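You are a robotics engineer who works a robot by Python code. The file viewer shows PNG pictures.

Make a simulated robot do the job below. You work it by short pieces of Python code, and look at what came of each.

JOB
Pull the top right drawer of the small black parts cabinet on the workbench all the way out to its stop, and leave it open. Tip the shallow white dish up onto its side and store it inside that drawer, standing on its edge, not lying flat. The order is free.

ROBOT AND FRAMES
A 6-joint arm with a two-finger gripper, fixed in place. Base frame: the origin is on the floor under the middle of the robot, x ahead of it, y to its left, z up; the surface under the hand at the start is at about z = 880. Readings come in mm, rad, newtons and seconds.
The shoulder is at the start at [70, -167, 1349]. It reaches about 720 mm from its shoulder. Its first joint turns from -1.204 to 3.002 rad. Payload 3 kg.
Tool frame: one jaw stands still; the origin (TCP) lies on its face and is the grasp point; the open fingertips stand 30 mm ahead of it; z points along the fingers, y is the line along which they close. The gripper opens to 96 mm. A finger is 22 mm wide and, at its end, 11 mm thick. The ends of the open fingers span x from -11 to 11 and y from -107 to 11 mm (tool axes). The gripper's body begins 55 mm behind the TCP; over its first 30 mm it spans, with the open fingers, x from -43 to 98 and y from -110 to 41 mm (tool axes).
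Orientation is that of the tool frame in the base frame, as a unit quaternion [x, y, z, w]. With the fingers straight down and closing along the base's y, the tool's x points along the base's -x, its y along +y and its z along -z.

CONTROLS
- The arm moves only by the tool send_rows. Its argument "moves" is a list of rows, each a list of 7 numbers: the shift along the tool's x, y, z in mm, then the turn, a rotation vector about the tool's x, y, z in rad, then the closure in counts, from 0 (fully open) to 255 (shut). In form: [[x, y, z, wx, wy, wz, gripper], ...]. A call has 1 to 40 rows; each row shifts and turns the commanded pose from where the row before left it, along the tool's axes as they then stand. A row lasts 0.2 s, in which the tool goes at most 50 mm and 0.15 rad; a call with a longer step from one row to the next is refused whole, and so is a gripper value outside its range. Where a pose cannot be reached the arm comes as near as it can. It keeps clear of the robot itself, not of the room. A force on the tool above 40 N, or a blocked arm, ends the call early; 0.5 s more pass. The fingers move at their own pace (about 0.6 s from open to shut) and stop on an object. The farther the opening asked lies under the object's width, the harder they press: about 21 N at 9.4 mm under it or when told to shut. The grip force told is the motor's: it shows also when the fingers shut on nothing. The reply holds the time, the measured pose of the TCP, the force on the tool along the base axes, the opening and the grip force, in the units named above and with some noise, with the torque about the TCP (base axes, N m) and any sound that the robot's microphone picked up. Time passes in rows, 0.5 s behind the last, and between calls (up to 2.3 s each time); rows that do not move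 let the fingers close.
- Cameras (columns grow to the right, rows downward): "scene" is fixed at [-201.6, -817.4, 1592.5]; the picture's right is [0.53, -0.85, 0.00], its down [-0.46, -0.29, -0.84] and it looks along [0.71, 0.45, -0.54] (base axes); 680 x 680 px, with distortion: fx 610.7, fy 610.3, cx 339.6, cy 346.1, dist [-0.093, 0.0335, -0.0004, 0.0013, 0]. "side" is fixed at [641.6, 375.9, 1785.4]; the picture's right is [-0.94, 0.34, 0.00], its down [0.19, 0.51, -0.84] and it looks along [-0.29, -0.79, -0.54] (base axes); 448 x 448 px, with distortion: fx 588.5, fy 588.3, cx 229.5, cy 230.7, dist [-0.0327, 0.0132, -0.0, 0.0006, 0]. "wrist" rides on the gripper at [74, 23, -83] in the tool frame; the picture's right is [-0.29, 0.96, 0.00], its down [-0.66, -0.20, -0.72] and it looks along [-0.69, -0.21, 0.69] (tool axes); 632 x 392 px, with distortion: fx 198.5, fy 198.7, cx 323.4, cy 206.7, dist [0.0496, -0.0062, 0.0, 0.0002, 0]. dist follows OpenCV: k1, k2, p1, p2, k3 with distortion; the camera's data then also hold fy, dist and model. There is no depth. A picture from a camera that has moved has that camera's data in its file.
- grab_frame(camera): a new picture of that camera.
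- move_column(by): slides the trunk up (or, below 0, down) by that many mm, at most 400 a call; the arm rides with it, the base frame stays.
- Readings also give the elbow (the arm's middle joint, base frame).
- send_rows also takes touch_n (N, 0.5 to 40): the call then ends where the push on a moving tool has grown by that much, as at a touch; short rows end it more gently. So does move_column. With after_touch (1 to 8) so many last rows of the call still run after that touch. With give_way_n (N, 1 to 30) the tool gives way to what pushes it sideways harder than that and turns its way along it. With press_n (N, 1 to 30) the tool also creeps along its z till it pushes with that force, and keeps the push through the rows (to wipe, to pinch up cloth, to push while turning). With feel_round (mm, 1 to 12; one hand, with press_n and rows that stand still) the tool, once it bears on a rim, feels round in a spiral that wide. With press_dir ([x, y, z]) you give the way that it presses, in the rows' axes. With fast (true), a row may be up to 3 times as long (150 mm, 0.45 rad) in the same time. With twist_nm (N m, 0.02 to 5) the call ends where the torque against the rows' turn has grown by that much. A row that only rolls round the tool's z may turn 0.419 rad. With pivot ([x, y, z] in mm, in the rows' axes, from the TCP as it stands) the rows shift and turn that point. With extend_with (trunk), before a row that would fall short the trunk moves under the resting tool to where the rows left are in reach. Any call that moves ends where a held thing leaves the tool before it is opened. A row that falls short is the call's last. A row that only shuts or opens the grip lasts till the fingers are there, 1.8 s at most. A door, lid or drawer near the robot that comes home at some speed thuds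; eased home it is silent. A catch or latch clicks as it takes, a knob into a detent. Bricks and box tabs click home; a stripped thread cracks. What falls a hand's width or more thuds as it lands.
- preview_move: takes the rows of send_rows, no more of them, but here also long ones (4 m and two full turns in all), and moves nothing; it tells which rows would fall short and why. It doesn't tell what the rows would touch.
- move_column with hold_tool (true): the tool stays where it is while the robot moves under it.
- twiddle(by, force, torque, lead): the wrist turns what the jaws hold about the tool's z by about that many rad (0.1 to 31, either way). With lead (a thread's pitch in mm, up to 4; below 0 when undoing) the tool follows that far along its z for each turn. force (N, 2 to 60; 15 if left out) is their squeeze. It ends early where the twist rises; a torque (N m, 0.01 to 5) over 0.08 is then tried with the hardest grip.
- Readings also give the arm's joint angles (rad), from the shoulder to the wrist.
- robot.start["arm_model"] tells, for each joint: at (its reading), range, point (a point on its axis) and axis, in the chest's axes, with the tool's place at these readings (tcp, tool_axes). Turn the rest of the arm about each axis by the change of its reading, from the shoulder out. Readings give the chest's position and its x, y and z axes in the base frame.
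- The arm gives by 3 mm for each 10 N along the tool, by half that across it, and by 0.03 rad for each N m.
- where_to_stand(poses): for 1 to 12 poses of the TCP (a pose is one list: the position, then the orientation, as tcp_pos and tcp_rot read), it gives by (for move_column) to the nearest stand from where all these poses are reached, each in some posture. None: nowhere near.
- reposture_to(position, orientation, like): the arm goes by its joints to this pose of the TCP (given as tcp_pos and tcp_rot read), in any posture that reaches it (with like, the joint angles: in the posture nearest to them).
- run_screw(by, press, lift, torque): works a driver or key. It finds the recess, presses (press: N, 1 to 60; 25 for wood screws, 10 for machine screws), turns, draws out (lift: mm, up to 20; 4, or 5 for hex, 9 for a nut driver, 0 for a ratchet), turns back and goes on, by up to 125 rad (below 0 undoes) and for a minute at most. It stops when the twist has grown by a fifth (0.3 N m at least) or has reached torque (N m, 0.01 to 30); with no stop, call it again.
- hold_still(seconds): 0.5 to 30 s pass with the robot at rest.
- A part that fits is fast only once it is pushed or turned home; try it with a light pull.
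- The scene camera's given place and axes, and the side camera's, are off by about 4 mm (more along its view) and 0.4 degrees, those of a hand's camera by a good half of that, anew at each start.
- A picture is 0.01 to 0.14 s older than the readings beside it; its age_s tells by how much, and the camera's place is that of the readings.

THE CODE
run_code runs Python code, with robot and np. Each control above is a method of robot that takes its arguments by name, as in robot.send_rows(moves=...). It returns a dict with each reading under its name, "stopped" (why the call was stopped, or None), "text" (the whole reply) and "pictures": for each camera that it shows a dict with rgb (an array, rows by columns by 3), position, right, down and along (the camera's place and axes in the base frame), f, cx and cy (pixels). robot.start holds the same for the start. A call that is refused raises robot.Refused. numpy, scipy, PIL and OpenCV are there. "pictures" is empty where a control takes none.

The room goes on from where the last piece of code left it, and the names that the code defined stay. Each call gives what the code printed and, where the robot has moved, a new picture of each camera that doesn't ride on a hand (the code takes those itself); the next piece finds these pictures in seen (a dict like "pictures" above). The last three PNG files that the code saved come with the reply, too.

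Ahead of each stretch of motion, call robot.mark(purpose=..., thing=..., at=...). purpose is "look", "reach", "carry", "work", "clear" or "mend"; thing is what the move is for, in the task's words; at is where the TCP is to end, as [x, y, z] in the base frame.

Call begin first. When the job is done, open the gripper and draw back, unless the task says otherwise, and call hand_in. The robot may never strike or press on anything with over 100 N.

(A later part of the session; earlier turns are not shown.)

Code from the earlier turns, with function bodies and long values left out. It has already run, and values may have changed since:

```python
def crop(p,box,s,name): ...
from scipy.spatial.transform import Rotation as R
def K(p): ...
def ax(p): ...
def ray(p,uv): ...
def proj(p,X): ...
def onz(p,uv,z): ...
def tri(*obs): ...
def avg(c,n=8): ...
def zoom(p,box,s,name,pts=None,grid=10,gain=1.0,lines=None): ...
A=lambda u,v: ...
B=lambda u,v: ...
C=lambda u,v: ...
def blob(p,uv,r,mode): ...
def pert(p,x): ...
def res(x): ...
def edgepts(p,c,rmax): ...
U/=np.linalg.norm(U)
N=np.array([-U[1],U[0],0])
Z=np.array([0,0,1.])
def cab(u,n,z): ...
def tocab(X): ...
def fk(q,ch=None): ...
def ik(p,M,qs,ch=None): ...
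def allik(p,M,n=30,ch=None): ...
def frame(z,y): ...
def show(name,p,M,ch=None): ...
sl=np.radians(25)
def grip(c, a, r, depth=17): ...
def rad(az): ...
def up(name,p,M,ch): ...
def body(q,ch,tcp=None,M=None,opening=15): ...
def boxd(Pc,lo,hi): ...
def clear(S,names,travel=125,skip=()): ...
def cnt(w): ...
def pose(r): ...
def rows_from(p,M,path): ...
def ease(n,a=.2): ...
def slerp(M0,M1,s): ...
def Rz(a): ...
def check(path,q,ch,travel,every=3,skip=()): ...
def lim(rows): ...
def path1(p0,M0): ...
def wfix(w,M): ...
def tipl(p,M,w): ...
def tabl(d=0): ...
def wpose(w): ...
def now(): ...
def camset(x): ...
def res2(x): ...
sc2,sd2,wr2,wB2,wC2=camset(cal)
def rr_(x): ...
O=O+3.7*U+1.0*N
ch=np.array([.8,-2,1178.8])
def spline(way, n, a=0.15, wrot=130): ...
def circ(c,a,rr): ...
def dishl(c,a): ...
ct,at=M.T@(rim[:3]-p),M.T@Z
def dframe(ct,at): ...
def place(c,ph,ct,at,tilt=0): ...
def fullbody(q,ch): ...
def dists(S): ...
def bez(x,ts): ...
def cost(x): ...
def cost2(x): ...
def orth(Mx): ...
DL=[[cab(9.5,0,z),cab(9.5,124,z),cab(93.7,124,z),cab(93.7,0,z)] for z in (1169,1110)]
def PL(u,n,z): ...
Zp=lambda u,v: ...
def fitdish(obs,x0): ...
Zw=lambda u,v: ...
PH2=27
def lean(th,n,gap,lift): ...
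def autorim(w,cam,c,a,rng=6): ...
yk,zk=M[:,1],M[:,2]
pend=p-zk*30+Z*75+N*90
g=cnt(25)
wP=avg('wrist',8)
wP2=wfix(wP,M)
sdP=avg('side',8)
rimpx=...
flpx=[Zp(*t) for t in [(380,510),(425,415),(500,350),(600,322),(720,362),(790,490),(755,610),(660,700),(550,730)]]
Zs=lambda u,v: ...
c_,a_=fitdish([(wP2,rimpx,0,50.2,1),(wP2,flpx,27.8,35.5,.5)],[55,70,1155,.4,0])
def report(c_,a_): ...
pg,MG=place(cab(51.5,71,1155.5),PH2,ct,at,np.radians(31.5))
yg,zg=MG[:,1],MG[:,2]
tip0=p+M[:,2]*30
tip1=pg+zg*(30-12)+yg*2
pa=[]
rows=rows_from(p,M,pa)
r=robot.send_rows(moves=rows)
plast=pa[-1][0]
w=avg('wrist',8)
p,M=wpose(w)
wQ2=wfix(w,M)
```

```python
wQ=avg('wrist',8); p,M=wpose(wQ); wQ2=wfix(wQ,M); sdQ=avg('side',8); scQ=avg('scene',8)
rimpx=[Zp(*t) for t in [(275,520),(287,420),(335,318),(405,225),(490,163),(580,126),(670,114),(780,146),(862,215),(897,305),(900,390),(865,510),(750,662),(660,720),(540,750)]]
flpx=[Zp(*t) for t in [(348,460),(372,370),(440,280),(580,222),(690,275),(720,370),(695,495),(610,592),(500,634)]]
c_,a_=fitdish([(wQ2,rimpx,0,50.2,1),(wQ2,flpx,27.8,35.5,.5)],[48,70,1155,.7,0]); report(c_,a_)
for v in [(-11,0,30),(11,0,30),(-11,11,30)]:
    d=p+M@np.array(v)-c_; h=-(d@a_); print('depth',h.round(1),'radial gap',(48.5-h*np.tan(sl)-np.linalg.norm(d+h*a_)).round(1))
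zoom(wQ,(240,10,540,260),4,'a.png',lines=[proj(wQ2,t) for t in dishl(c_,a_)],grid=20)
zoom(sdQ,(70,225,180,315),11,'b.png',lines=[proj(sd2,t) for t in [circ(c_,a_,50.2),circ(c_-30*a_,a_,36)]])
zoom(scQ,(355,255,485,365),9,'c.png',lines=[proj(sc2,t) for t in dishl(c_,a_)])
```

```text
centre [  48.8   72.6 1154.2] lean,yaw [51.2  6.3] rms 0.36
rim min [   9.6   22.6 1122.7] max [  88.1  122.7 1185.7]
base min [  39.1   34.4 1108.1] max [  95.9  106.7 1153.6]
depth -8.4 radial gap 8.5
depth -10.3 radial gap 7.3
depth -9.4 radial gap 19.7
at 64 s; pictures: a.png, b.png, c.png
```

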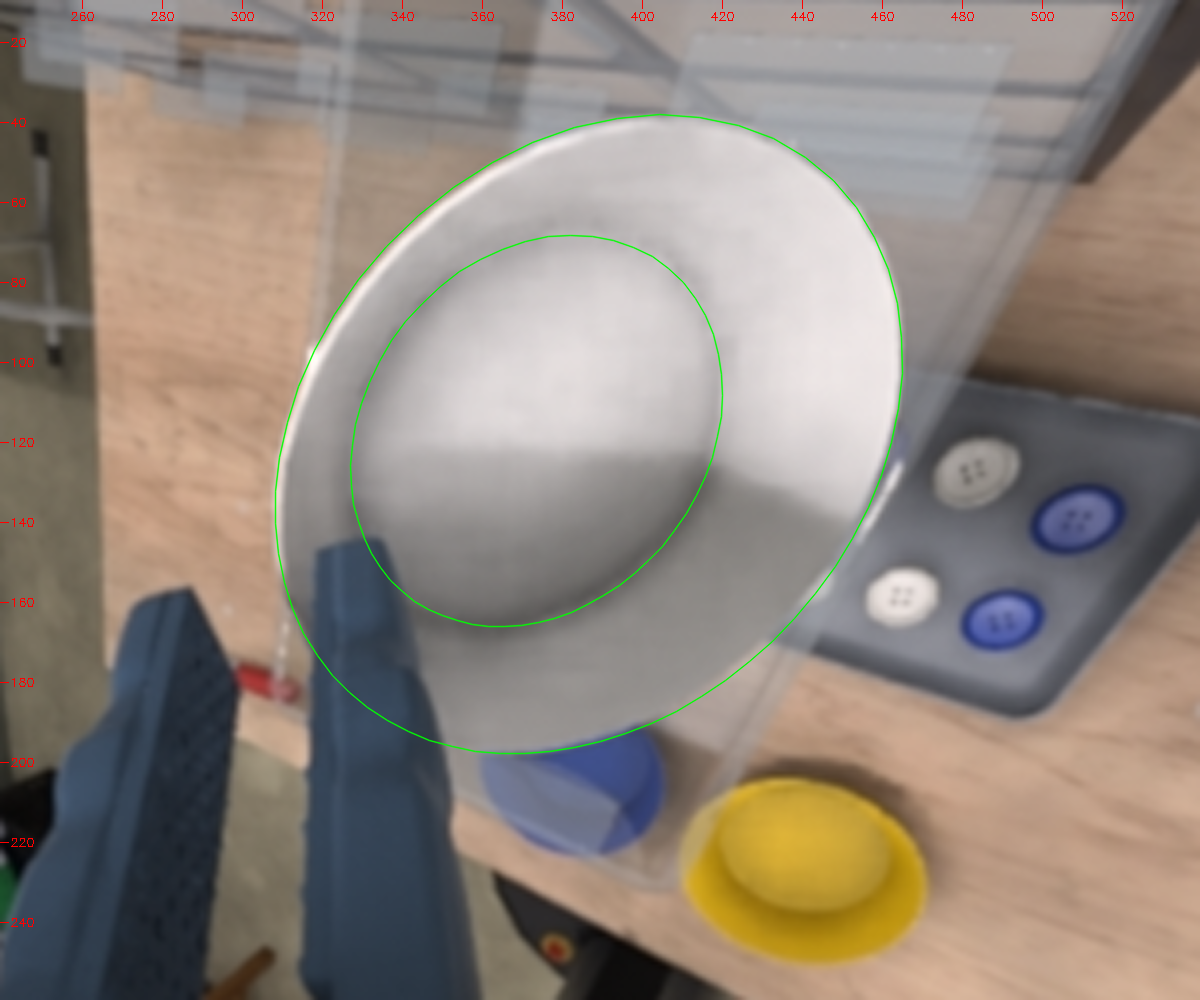

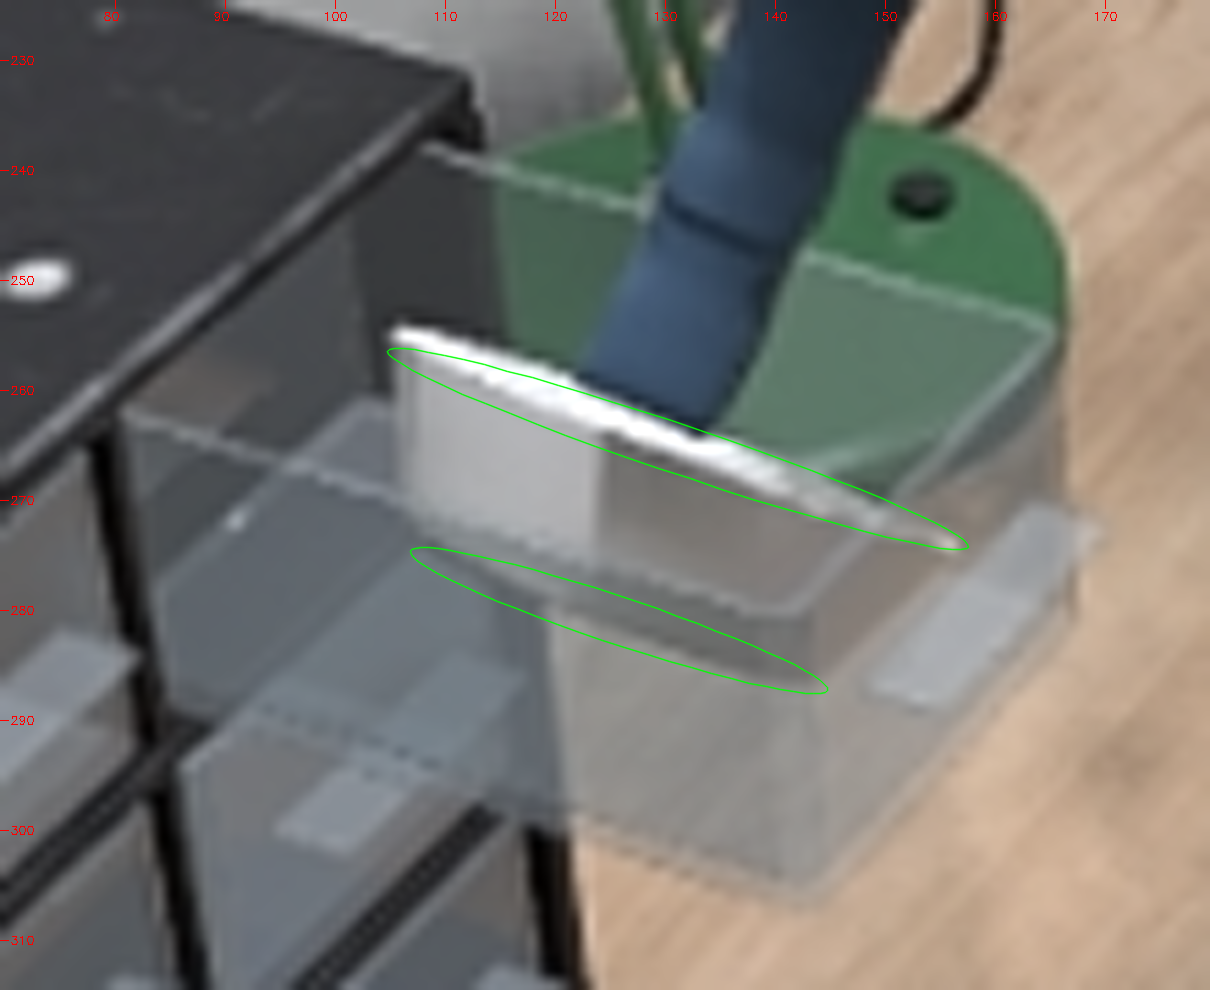

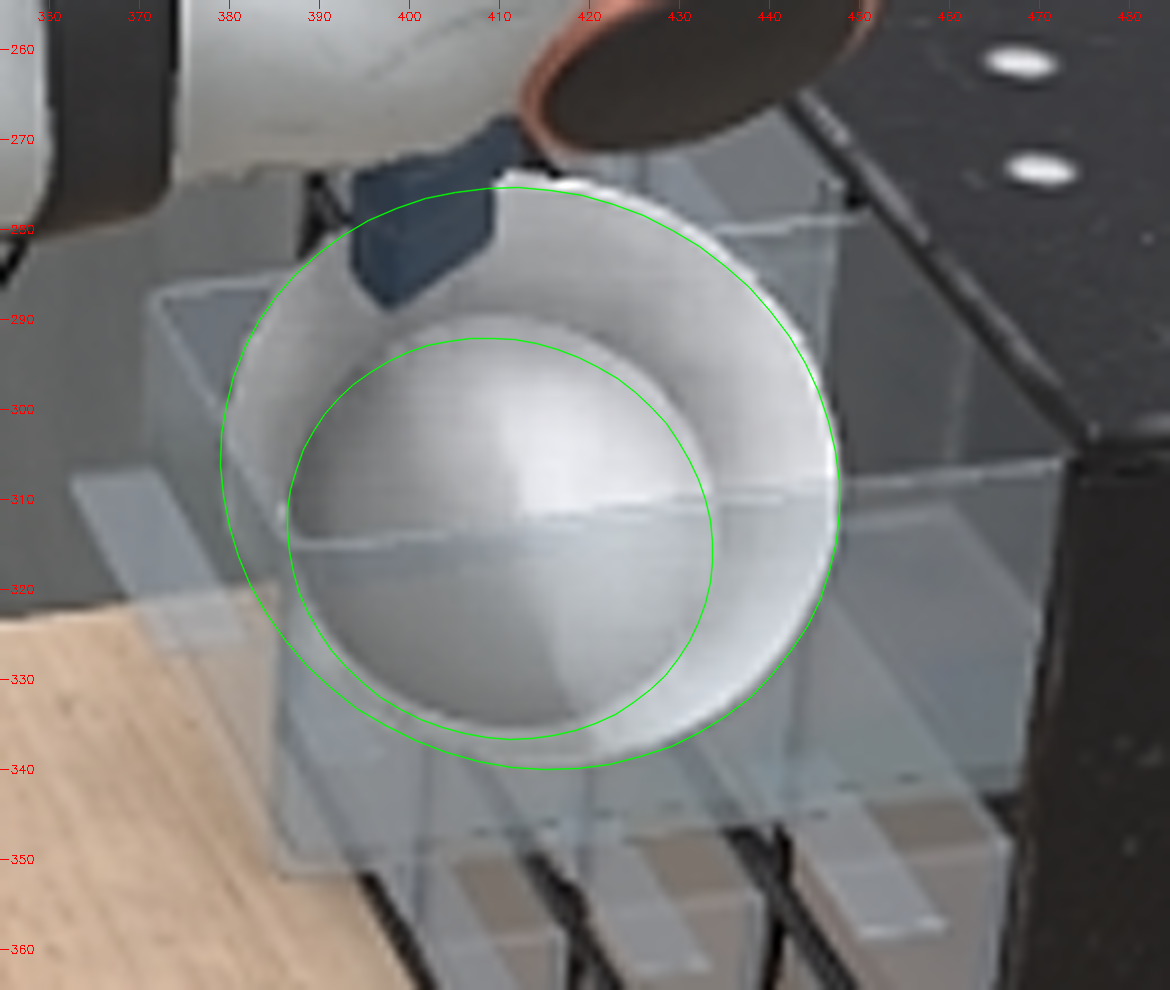

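```python
Zc=lambda u,v:(355+(u+.5)/9-.5,255+(v+.5)/9-.5)
scr=[Zc(*t) for t in [(510,171),(620,185),(720,238),(800,325),(840,450),(815,600),(730,710),(600,760),(335,218),(255,315)]]
scf=[Zc(*t) for t in [(490,315),(620,358),(705,470),(350,370),(295,470)]]
c_,a_=fitdish([(wQ2,rimpx,0,50.2,1),(wQ2,flpx,27.8,35.5,.3),(sc2,scr,0,50.2,1),(sc2,scf,27.8,35.5,1)],[48,72,1155,.86,.1]); report(c_,a_)
cJ,aJ=c_,a_
def jgrip(ph,skew,depth):
    upv=Z-aJ*aJ[2]; upv/=np.linalg.norm(upv); side=np.cross(aJ,upv); side*=np.sign(side@N)
    pg,MG=grip(cJ,aJ,upv*np.cos(np.radians(ph))+side*np.sin(np.radians(ph)),depth)
    pg=pg+MG[:,1]*.5; tip=pg+MG[:,2]*30; MG=MG@R.from_rotvec([0,np.radians(skew),0]).as_matrix(); return tip-MG[:,2]*30,MG
FP=np.array([(x,y,30) for x in np.linspace(-11,11,5) for y in np.linspace(-24,-2.5,23)])
def wallgap(pg,MG):
    X=pg+FP@MG.T; Pc=np.c_[(X-O)@U,(X-O)@N,X[:,2]]
    return min(boxd(Pc,(93,0,1107),(95.5,125,1169)).min(),boxd(Pc,(9,122.5,1107),(95.5,125,1169)).min()).round(1)
qn=np.array(r['joint angles'])
for ph,sk in [(15,0),(25,0),(35,0),(45,0),(10,10),(20,10),(10,15),(20,5),(30,5)]:
    pg,MG=jgrip(ph,sk,13); o=[]
    for dz in (0,80):
        q,e=ik(pg,MG,qn,ch+dz*Z); o.append((q.round(2).tolist(),round(float(e),3)))
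    print(ph,sk,'tip',tocab(pg+30*MG[:,2]),'gap',wallgap(pg,MG),o)
zoom(wQ,(240,10,540,260),4,'a.png',lines=[proj(wQ2,t) for t in dishl(c_,a_)+DL],grid=20)
zoom(sdQ,(70,225,180,315),11,'b.png',lines=[proj(sd2,t) for t in [circ(c_,a_,50.2),circ(c_-30*a_,a_,36)]])
```

```text
centre [  47.6   72.8 1156.9] lean,yaw [48.6  7.3] rms 0.47
rim min [   9.8   22.9 1123.8] max [  85.5  122.8 1190.1]
base min [  39.9   34.2 1110.4] max [  94.7  106.4 1158.4]
15 0 tip [  86.9   78.8 1175.1] gap 5.9 [([-0.97, 2.41, 0.0, 0.17, -0.12, 1.64, -0.0], 0.062), ([-0.92, 2.35, 0.0, 0.51, -0.18, 1.38, -0.01], 0.0)]
25 0 tip [  85.9   85.8 1173.4] gap 3.5 [([-0.78, 2.39, 0.0, 0.45, -0.25, 1.48, -0.12], 0.0), ([-0.69, 2.28, 0.0, 0.81, -0.38, 1.17, -0.07], 0.0)]
35 0 tip [  84.    92.5 1171. ] gap 0.3 [([-0.54, 2.33, 0.0, 0.78, -0.43, 1.27, -0.18], 0.0), ([-0.54, 2.21, 0.0, 1.0, -0.54, 1.04, -0.13], 0.0)]
45 0 tip [  81.2   98.5 1167.9] gap 0.0 [([-0.38, 2.25, 0.0, 0.97, -0.58, 1.14, -0.26], 0.0), ([-0.4, 2.12, 0.0, 1.15, -0.71, 0.95, -0.2], 0.0)]
10 10 tip [  87.    75.1 1175.6] gap 4.9 [([-0.74, 2.39, 0.0, 0.5, -0.3, 1.4, 0.14], 0.0), ([-0.68, 2.29, 0.0, 0.83, -0.41, 1.1, 0.19], 0.0)]
20 10 tip [  86.5   82.3 1174.4] gap 3.0 [([-0.52, 2.33, 0.0, 0.81, -0.47, 1.2, 0.08], 0.0), ([-0.53, 2.22, 0.0, 1.03, -0.58, 0.97, 0.13], 0.0)]
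10 15 tip [  87.    75.1 1175.6] gap 4.0 [([-0.57, 2.36, 0.0, 0.75, -0.46, 1.21, 0.24], 0.0), ([-0.57, 2.25, 0.0, 0.99, -0.57, 0.97, 0.3], 0.0)]
20 5 tip [  86.5   82.3 1174.4] gap 3.9 [([-0.68, 2.37, 0.0, 0.58, -0.32, 1.37, -0.0], 0.0), ([-0.64, 2.27, 0.0, 0.88, -0.43, 1.1, 0.04], 0.0)]
30 5 tip [  85.    89.2 1172.3] gap 1.1 [([-0.48, 2.31, 0.0, 0.85, -0.48, 1.2, -0.07], 0.0), ([-0.5, 2.19, 0.0, 1.05, -0.6, 0.98, -0.02], 0.0)]
at 64 s; pictures: a.png, b.png
```

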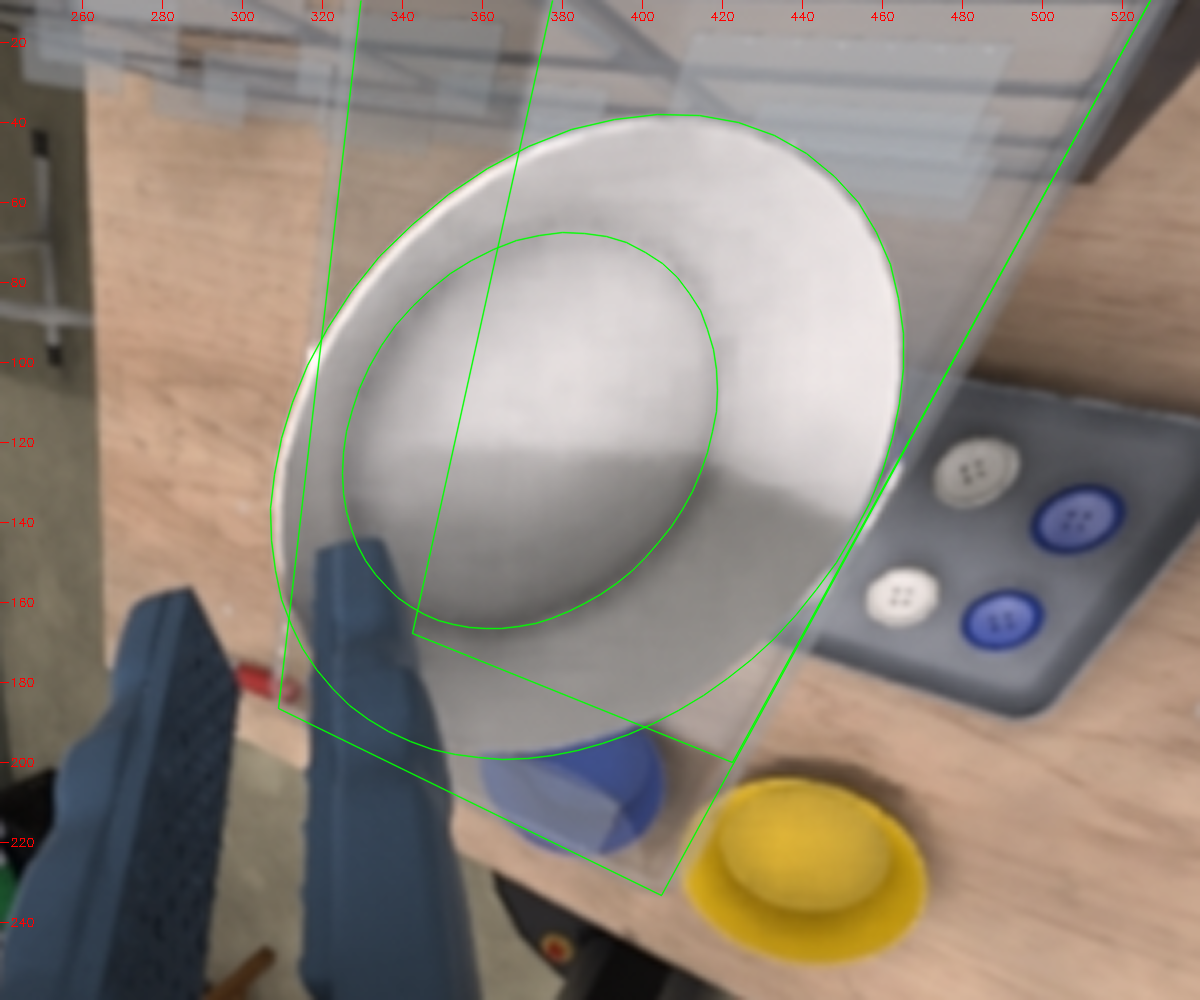

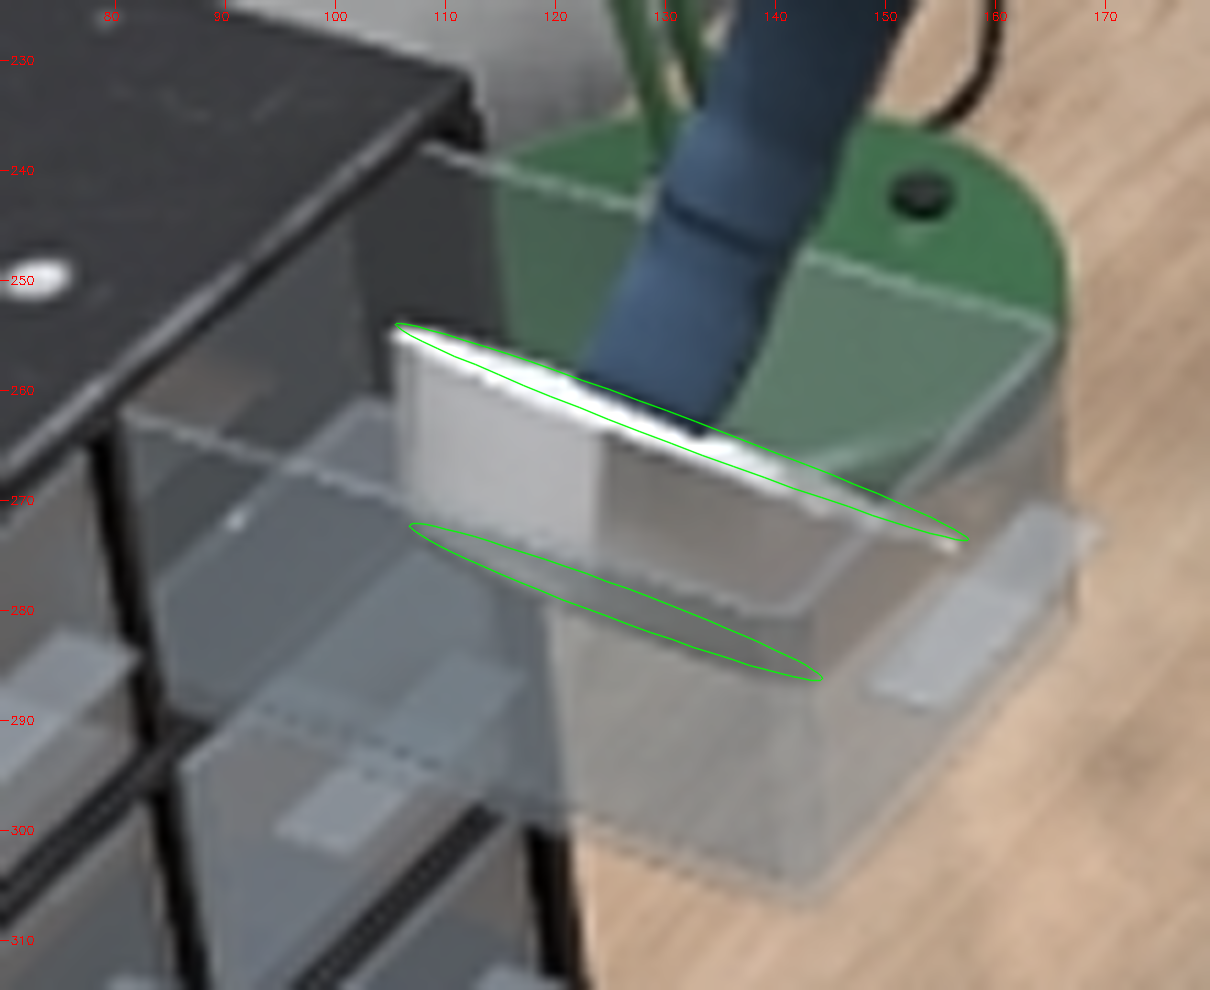

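```python
pg,MG=jgrip(18,8,15); yg,zg=MG[:,1],MG[:,2]; print(wallgap(pg,MG)); g=cnt(18.7)
tip0=p+M[:,2]*30; tip1=pg+zg*(30-15)+yg*3; print(tocab(tip0),tocab(tip1))
pa=[]
for s_ in ease(5,.3):
    Ms=slerp(M,MG,s_); pa.append((tip0+(tip1-tip0)*s_-Ms[:,2]*30,Ms,g))
pa+=[(pg-zg*d+yg*y_,MG,g) for d,y_ in [(11,3),(7,3),(4,2.7),(2,2.3),(.5,2)]]
rows=rows_from((p+plast)/2,M,pa); pv=robot.preview_move(moves=rows)['text']; print(lim(rows),pv)
assert 'every row' in pv
robot.mark(purpose='mend',thing='shallow white dish',at=[float(v) for v in pg.round()])
r=robot.send_rows(moves=rows,touch_n=3); print(r['text'])
w=avg('wrist',8); p,M=wpose(w); wR2=wfix(w,M); print(M.T@(p-pg))
zoom(w,(240,10,540,260),4,'a.png',lines=[proj(wR2,t) for t in dishl(cJ,aJ)],grid=20)
zoom(avg('side',6),(70,225,180,315),11,'b.png'); zoom(avg('scene',6),(355,255,485,365),9,'c.png')
```

```text
1.8
[  75.6   88.5 1186.2] [  80.    84.6 1185.6]
(10, np.float64(4.0), np.float64(0.105)) every row is in reach
t: 65.7
tcp_pos: [510.0, -463.8, 1211.3]
tcp_rot: [0.923, -0.321, 0.204, -0.064]
wrist_force: [0.4, 0.9, -1.2]
torque: [0.02, 0.0, 0.01]
grip_width: 18.7
grip_force: 0.1
joint angles: [-0.565, 2.36, 0.0, 0.703, -0.419, 1.309, 0.082]
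elbow: [192.7, -351.8, 1320.9]
joints allow a turn about the tool's z of: [2.793, -2.967]
trunk travel left (down, up): [-756.0, 184.0]
chest position: [0.3, -2.0, 1178.8]
chest axes: [[1.0, 0.0, -0.0006], [0.0, 1.0, 0.0027], [0.0006, -0.0027, 1.0]]
stopped in row 8: the force on the tool changed by as much as was asked; the commanded pose now lies on the row's line, as far along as the tool got
[ -0.0705   3.4577 -12.9946]
at 66 s; pictures: scene, side, a.png, b.png, c.png
```

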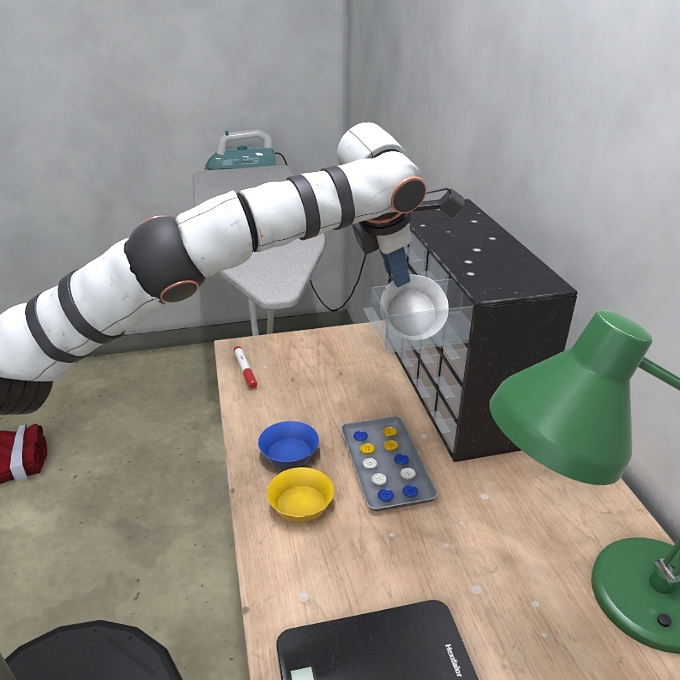

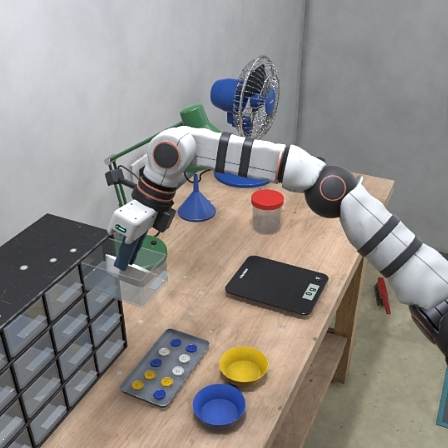

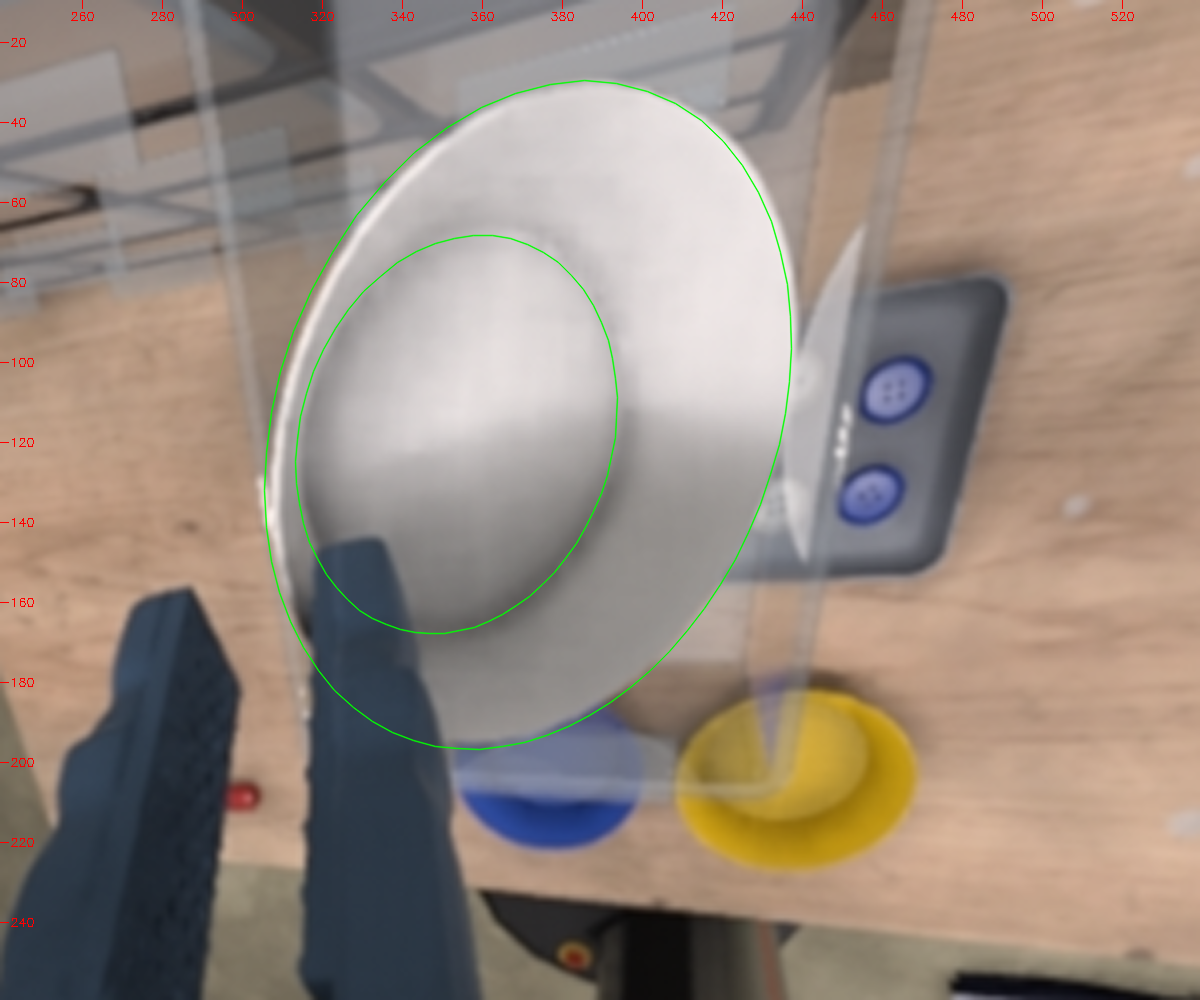

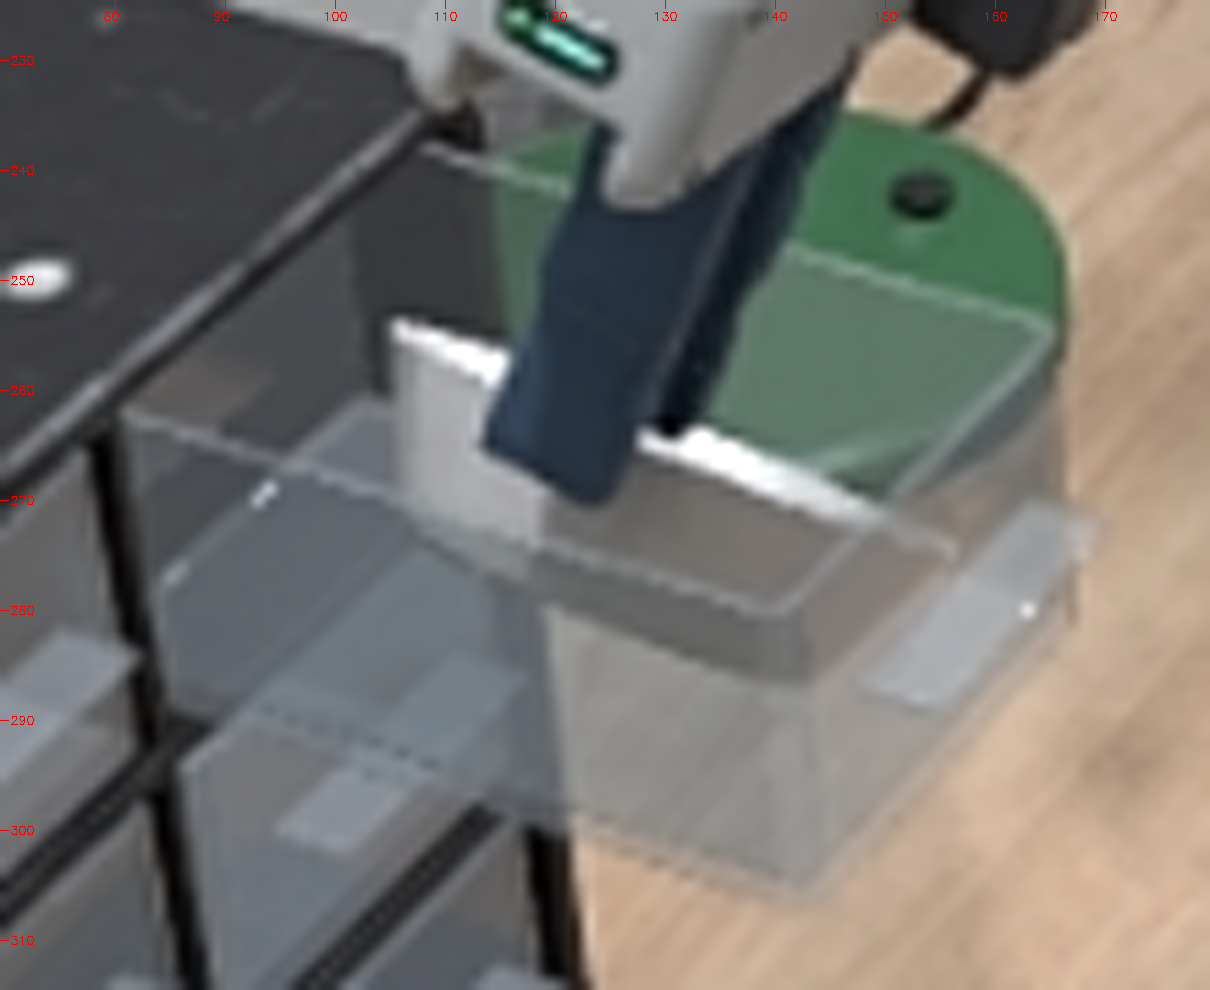

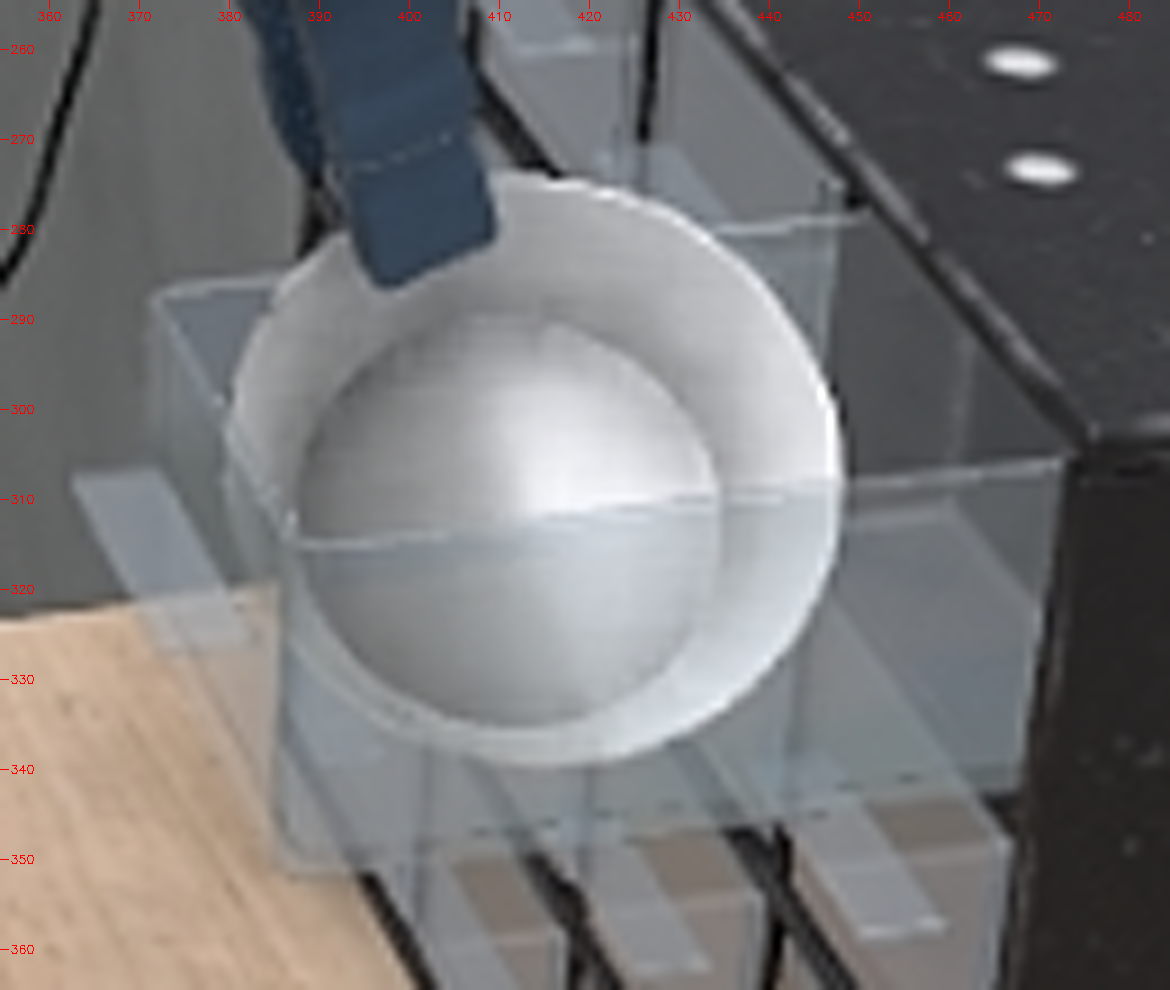

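```python
pa=[(pg-zg*d+yg*y_,MG,g) for d,y_ in [(14,5),(14,7),(13,7.3),(10,7.3),(6,7),(3,7),(1,6.5)]]
r=robot.send_rows(moves=rows_from(p,M,pa),touch_n=3); print(r['text'])
w=avg('wrist',8); p,M=wpose(w); wR=w; wR2=wfix(w,M); print(M.T@(p-pg))
zoom(w,(240,10,540,260),4,'a.png',lines=[proj(wR2,t) for t in dishl(cJ,aJ)],grid=20)
zoom(avg('side',6),(70,225,180,315),11,'b.png'); zoom(avg('scene',6),(355,255,485,365),9,'c.png')
```

```text
t: 68.3
tcp_pos: [511.2, -466.4, 1199.3]
tcp_rot: [0.922, -0.321, 0.207, -0.067]
wrist_force: [0.3, -0.4, 0.2]
torque: [-0.01, 0.02, 0.04]
grip_width: 18.7
grip_force: 0.1
joint angles: [-0.571, 2.34, 0.0, 0.731, -0.419, 1.272, 0.077]
elbow: [191.8, -357.9, 1317.9]
joints allow a turn about the tool's z of: [2.793, -2.967]
trunk travel left (down, up): [-756.0, 184.0]
chest position: [0.4, -2.0, 1178.8]
chest axes: [[1.0, 0.0, -0.0007], [0.0, 1.0, 0.0027], [0.0007, -0.0027, 1.0]]
[-2.3629  6.9816 -1.4898]
at 68 s; pictures: scene, side, a.png, b.png, c.png
```

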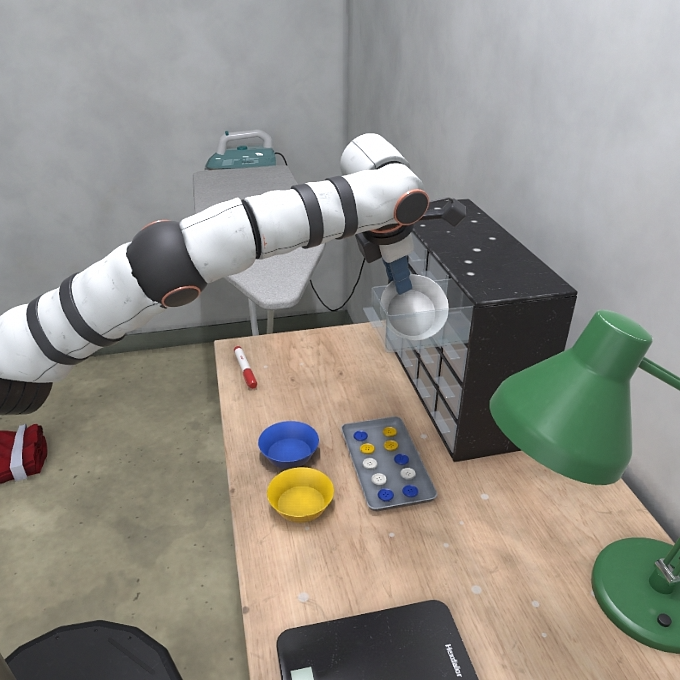

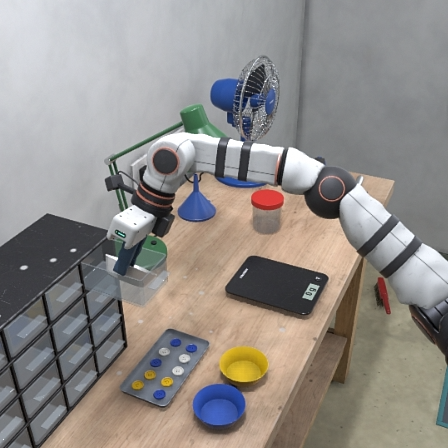

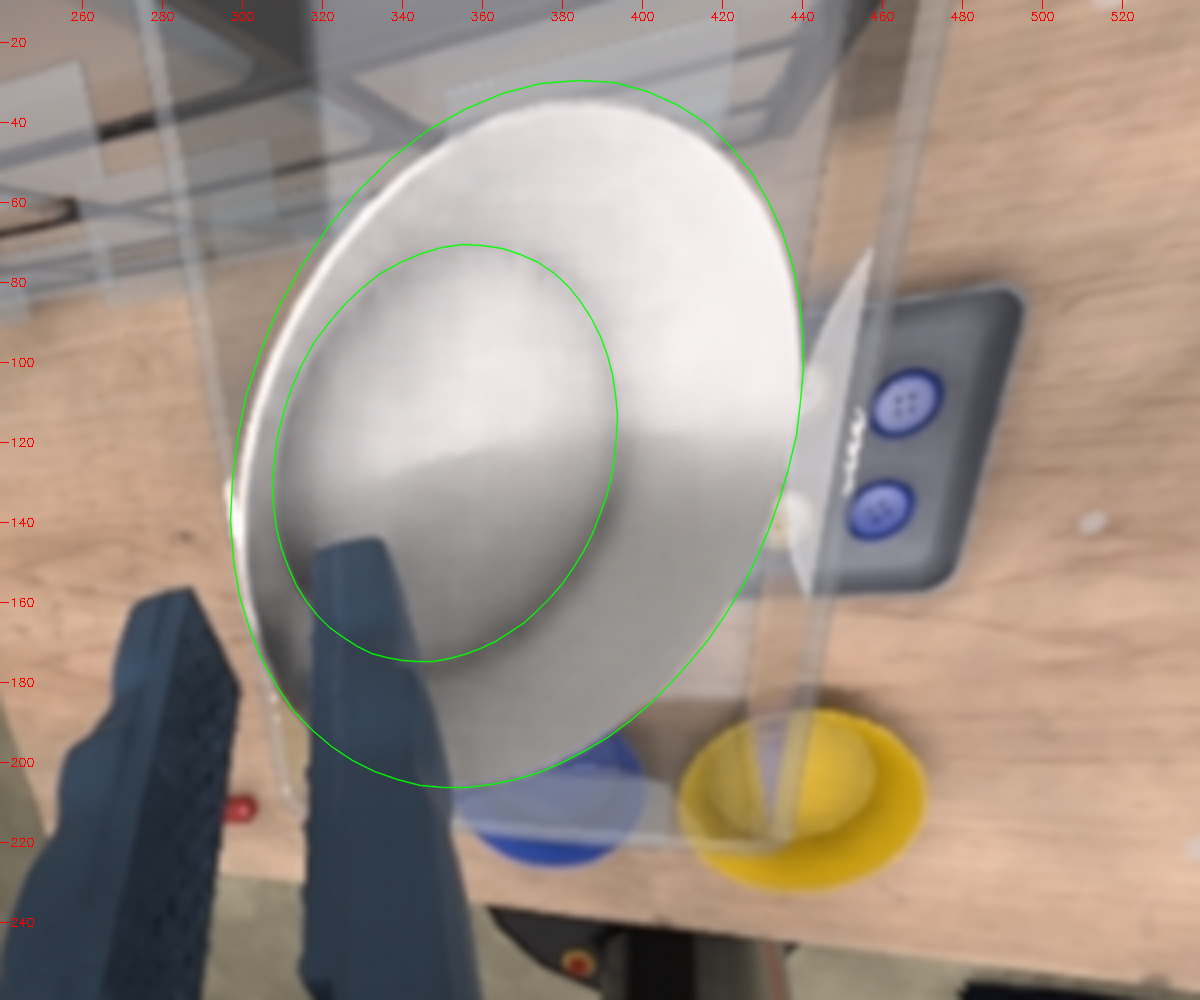

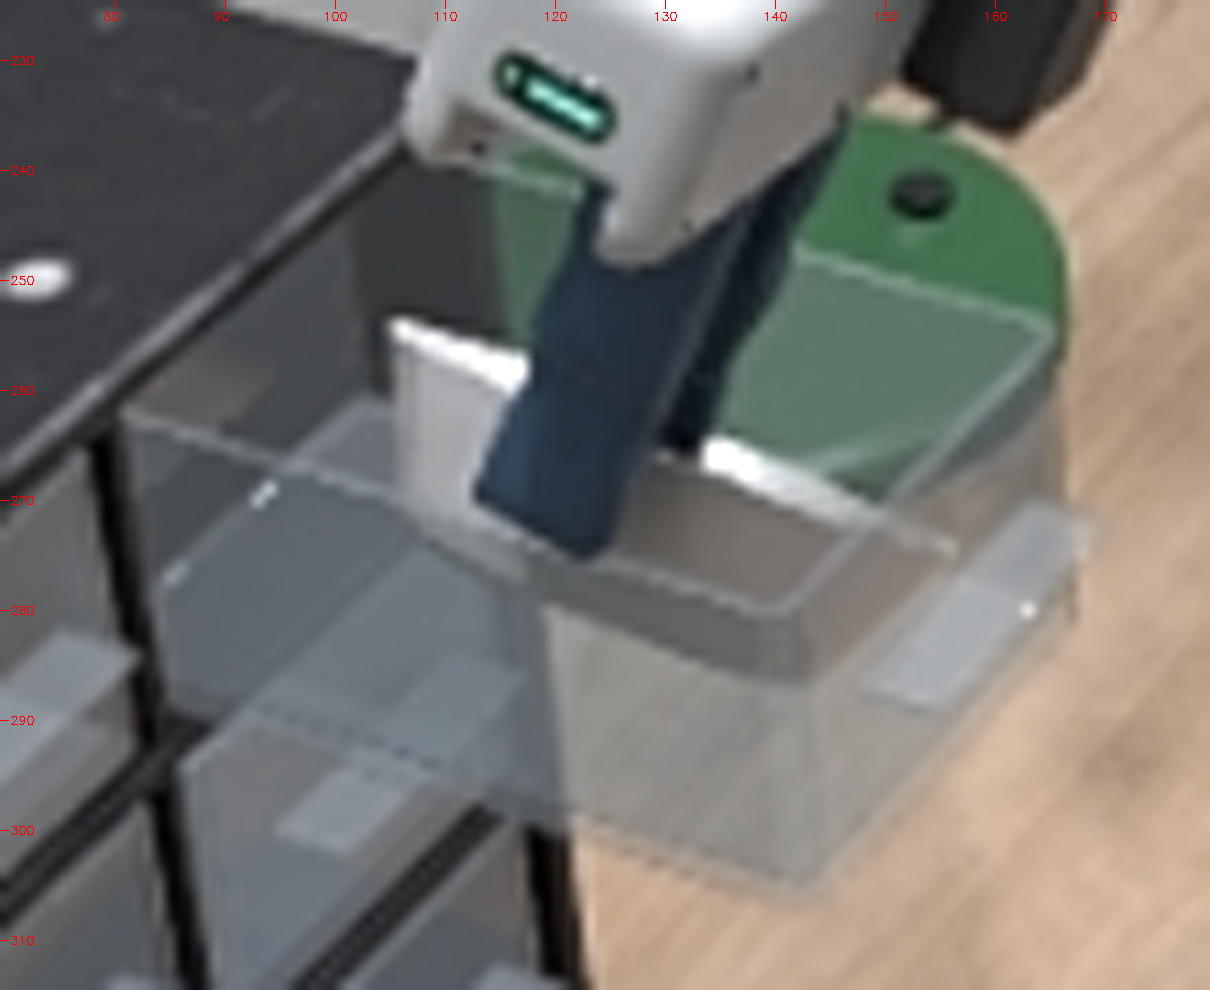

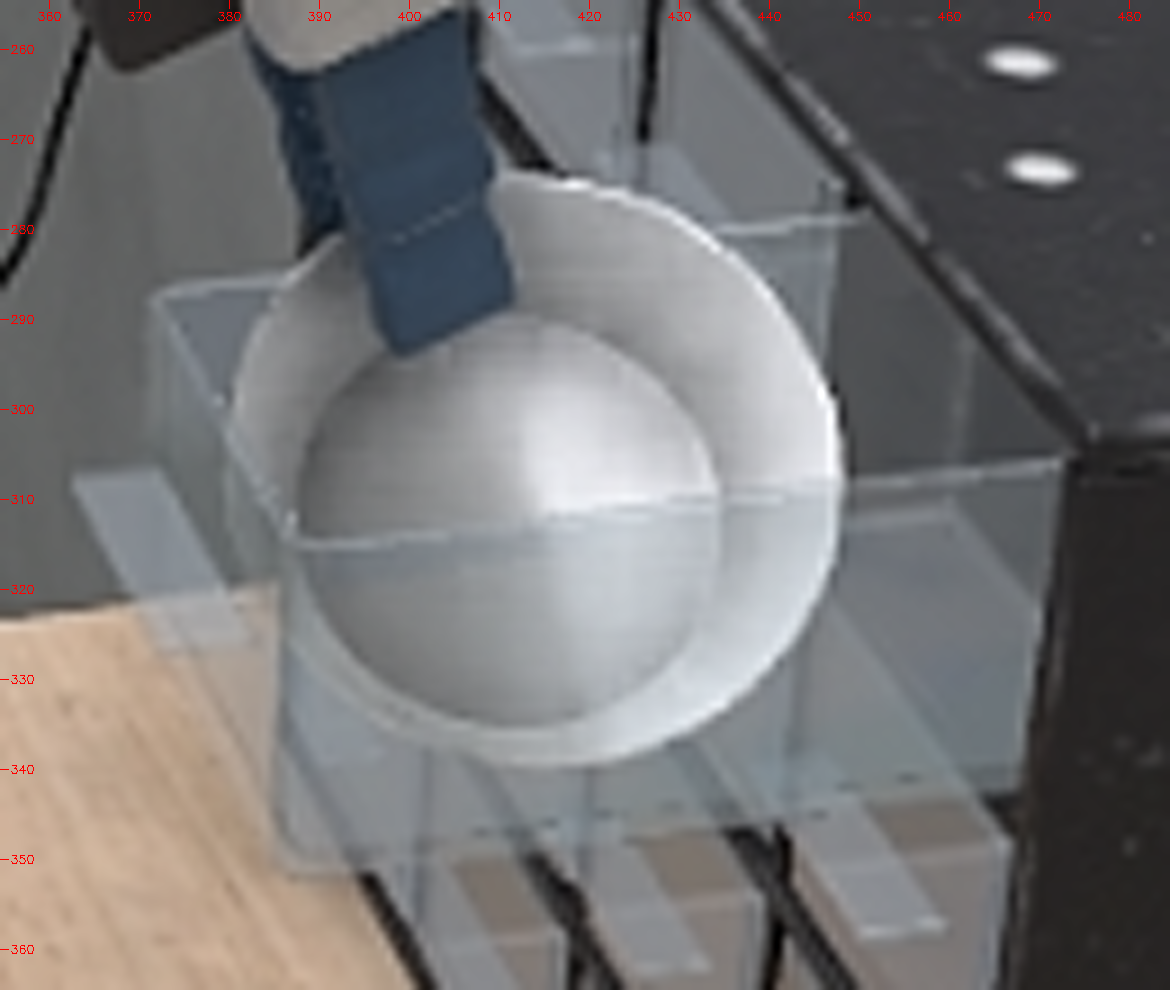

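```python
r=robot.send_rows(moves=[[0,-2,.5,0,0,0,g],[0,-1.7,.5,0,0,0,g],[0,-.8,0,0,0,0,g],[0,0,0,0,0,0,255],[0,0,0,0,0,0,255]]); print(r['text'])
w=avg('wrist',8); p,M=wpose(w); wS=w; wS2=wfix(w,M); print(M.T@(p-pg)); scS=avg('scene',6)
zoom(w,(240,10,540,260),4,'a.png',lines=[proj(wS2,t) for t in dishl(cJ,aJ)],grid=20)
zoom(avg('side',6),(70,225,180,315),11,'b.png'); zoom(scS,(355,255,485,365),9,'c.png')
```

```text
t: 70.1
tcp_pos: [514.9, -464.5, 1200.7]
tcp_rot: [0.922, -0.321, 0.207, -0.067]
wrist_force: [0.1, 0.4, 0.5]
mean force: [0.23, 0.19, 0.66]
torque: [-0.02, -0.04, 0.04]
grip_width: 6.4
grip_force: 20.1
joint angles: [-0.586, 2.353, 0.0, 0.714, -0.401, 1.278, 0.077]
elbow: [196.1, -352.2, 1315.1]
joints allow a turn about the tool's z of: [2.793, -2.967]
trunk travel left (down, up): [-756.0, 184.0]
chest position: [0.5, -1.7, 1178.8]
chest axes: [[1.0, 0.0001, -0.0008], [-0.0001, 1.0, 0.0024], [0.0008, -0.0024, 1.0]]
[-0.7976  1.6625  0.3666]
at 70 s; pictures: scene, side, a.png, b.png, c.png
```

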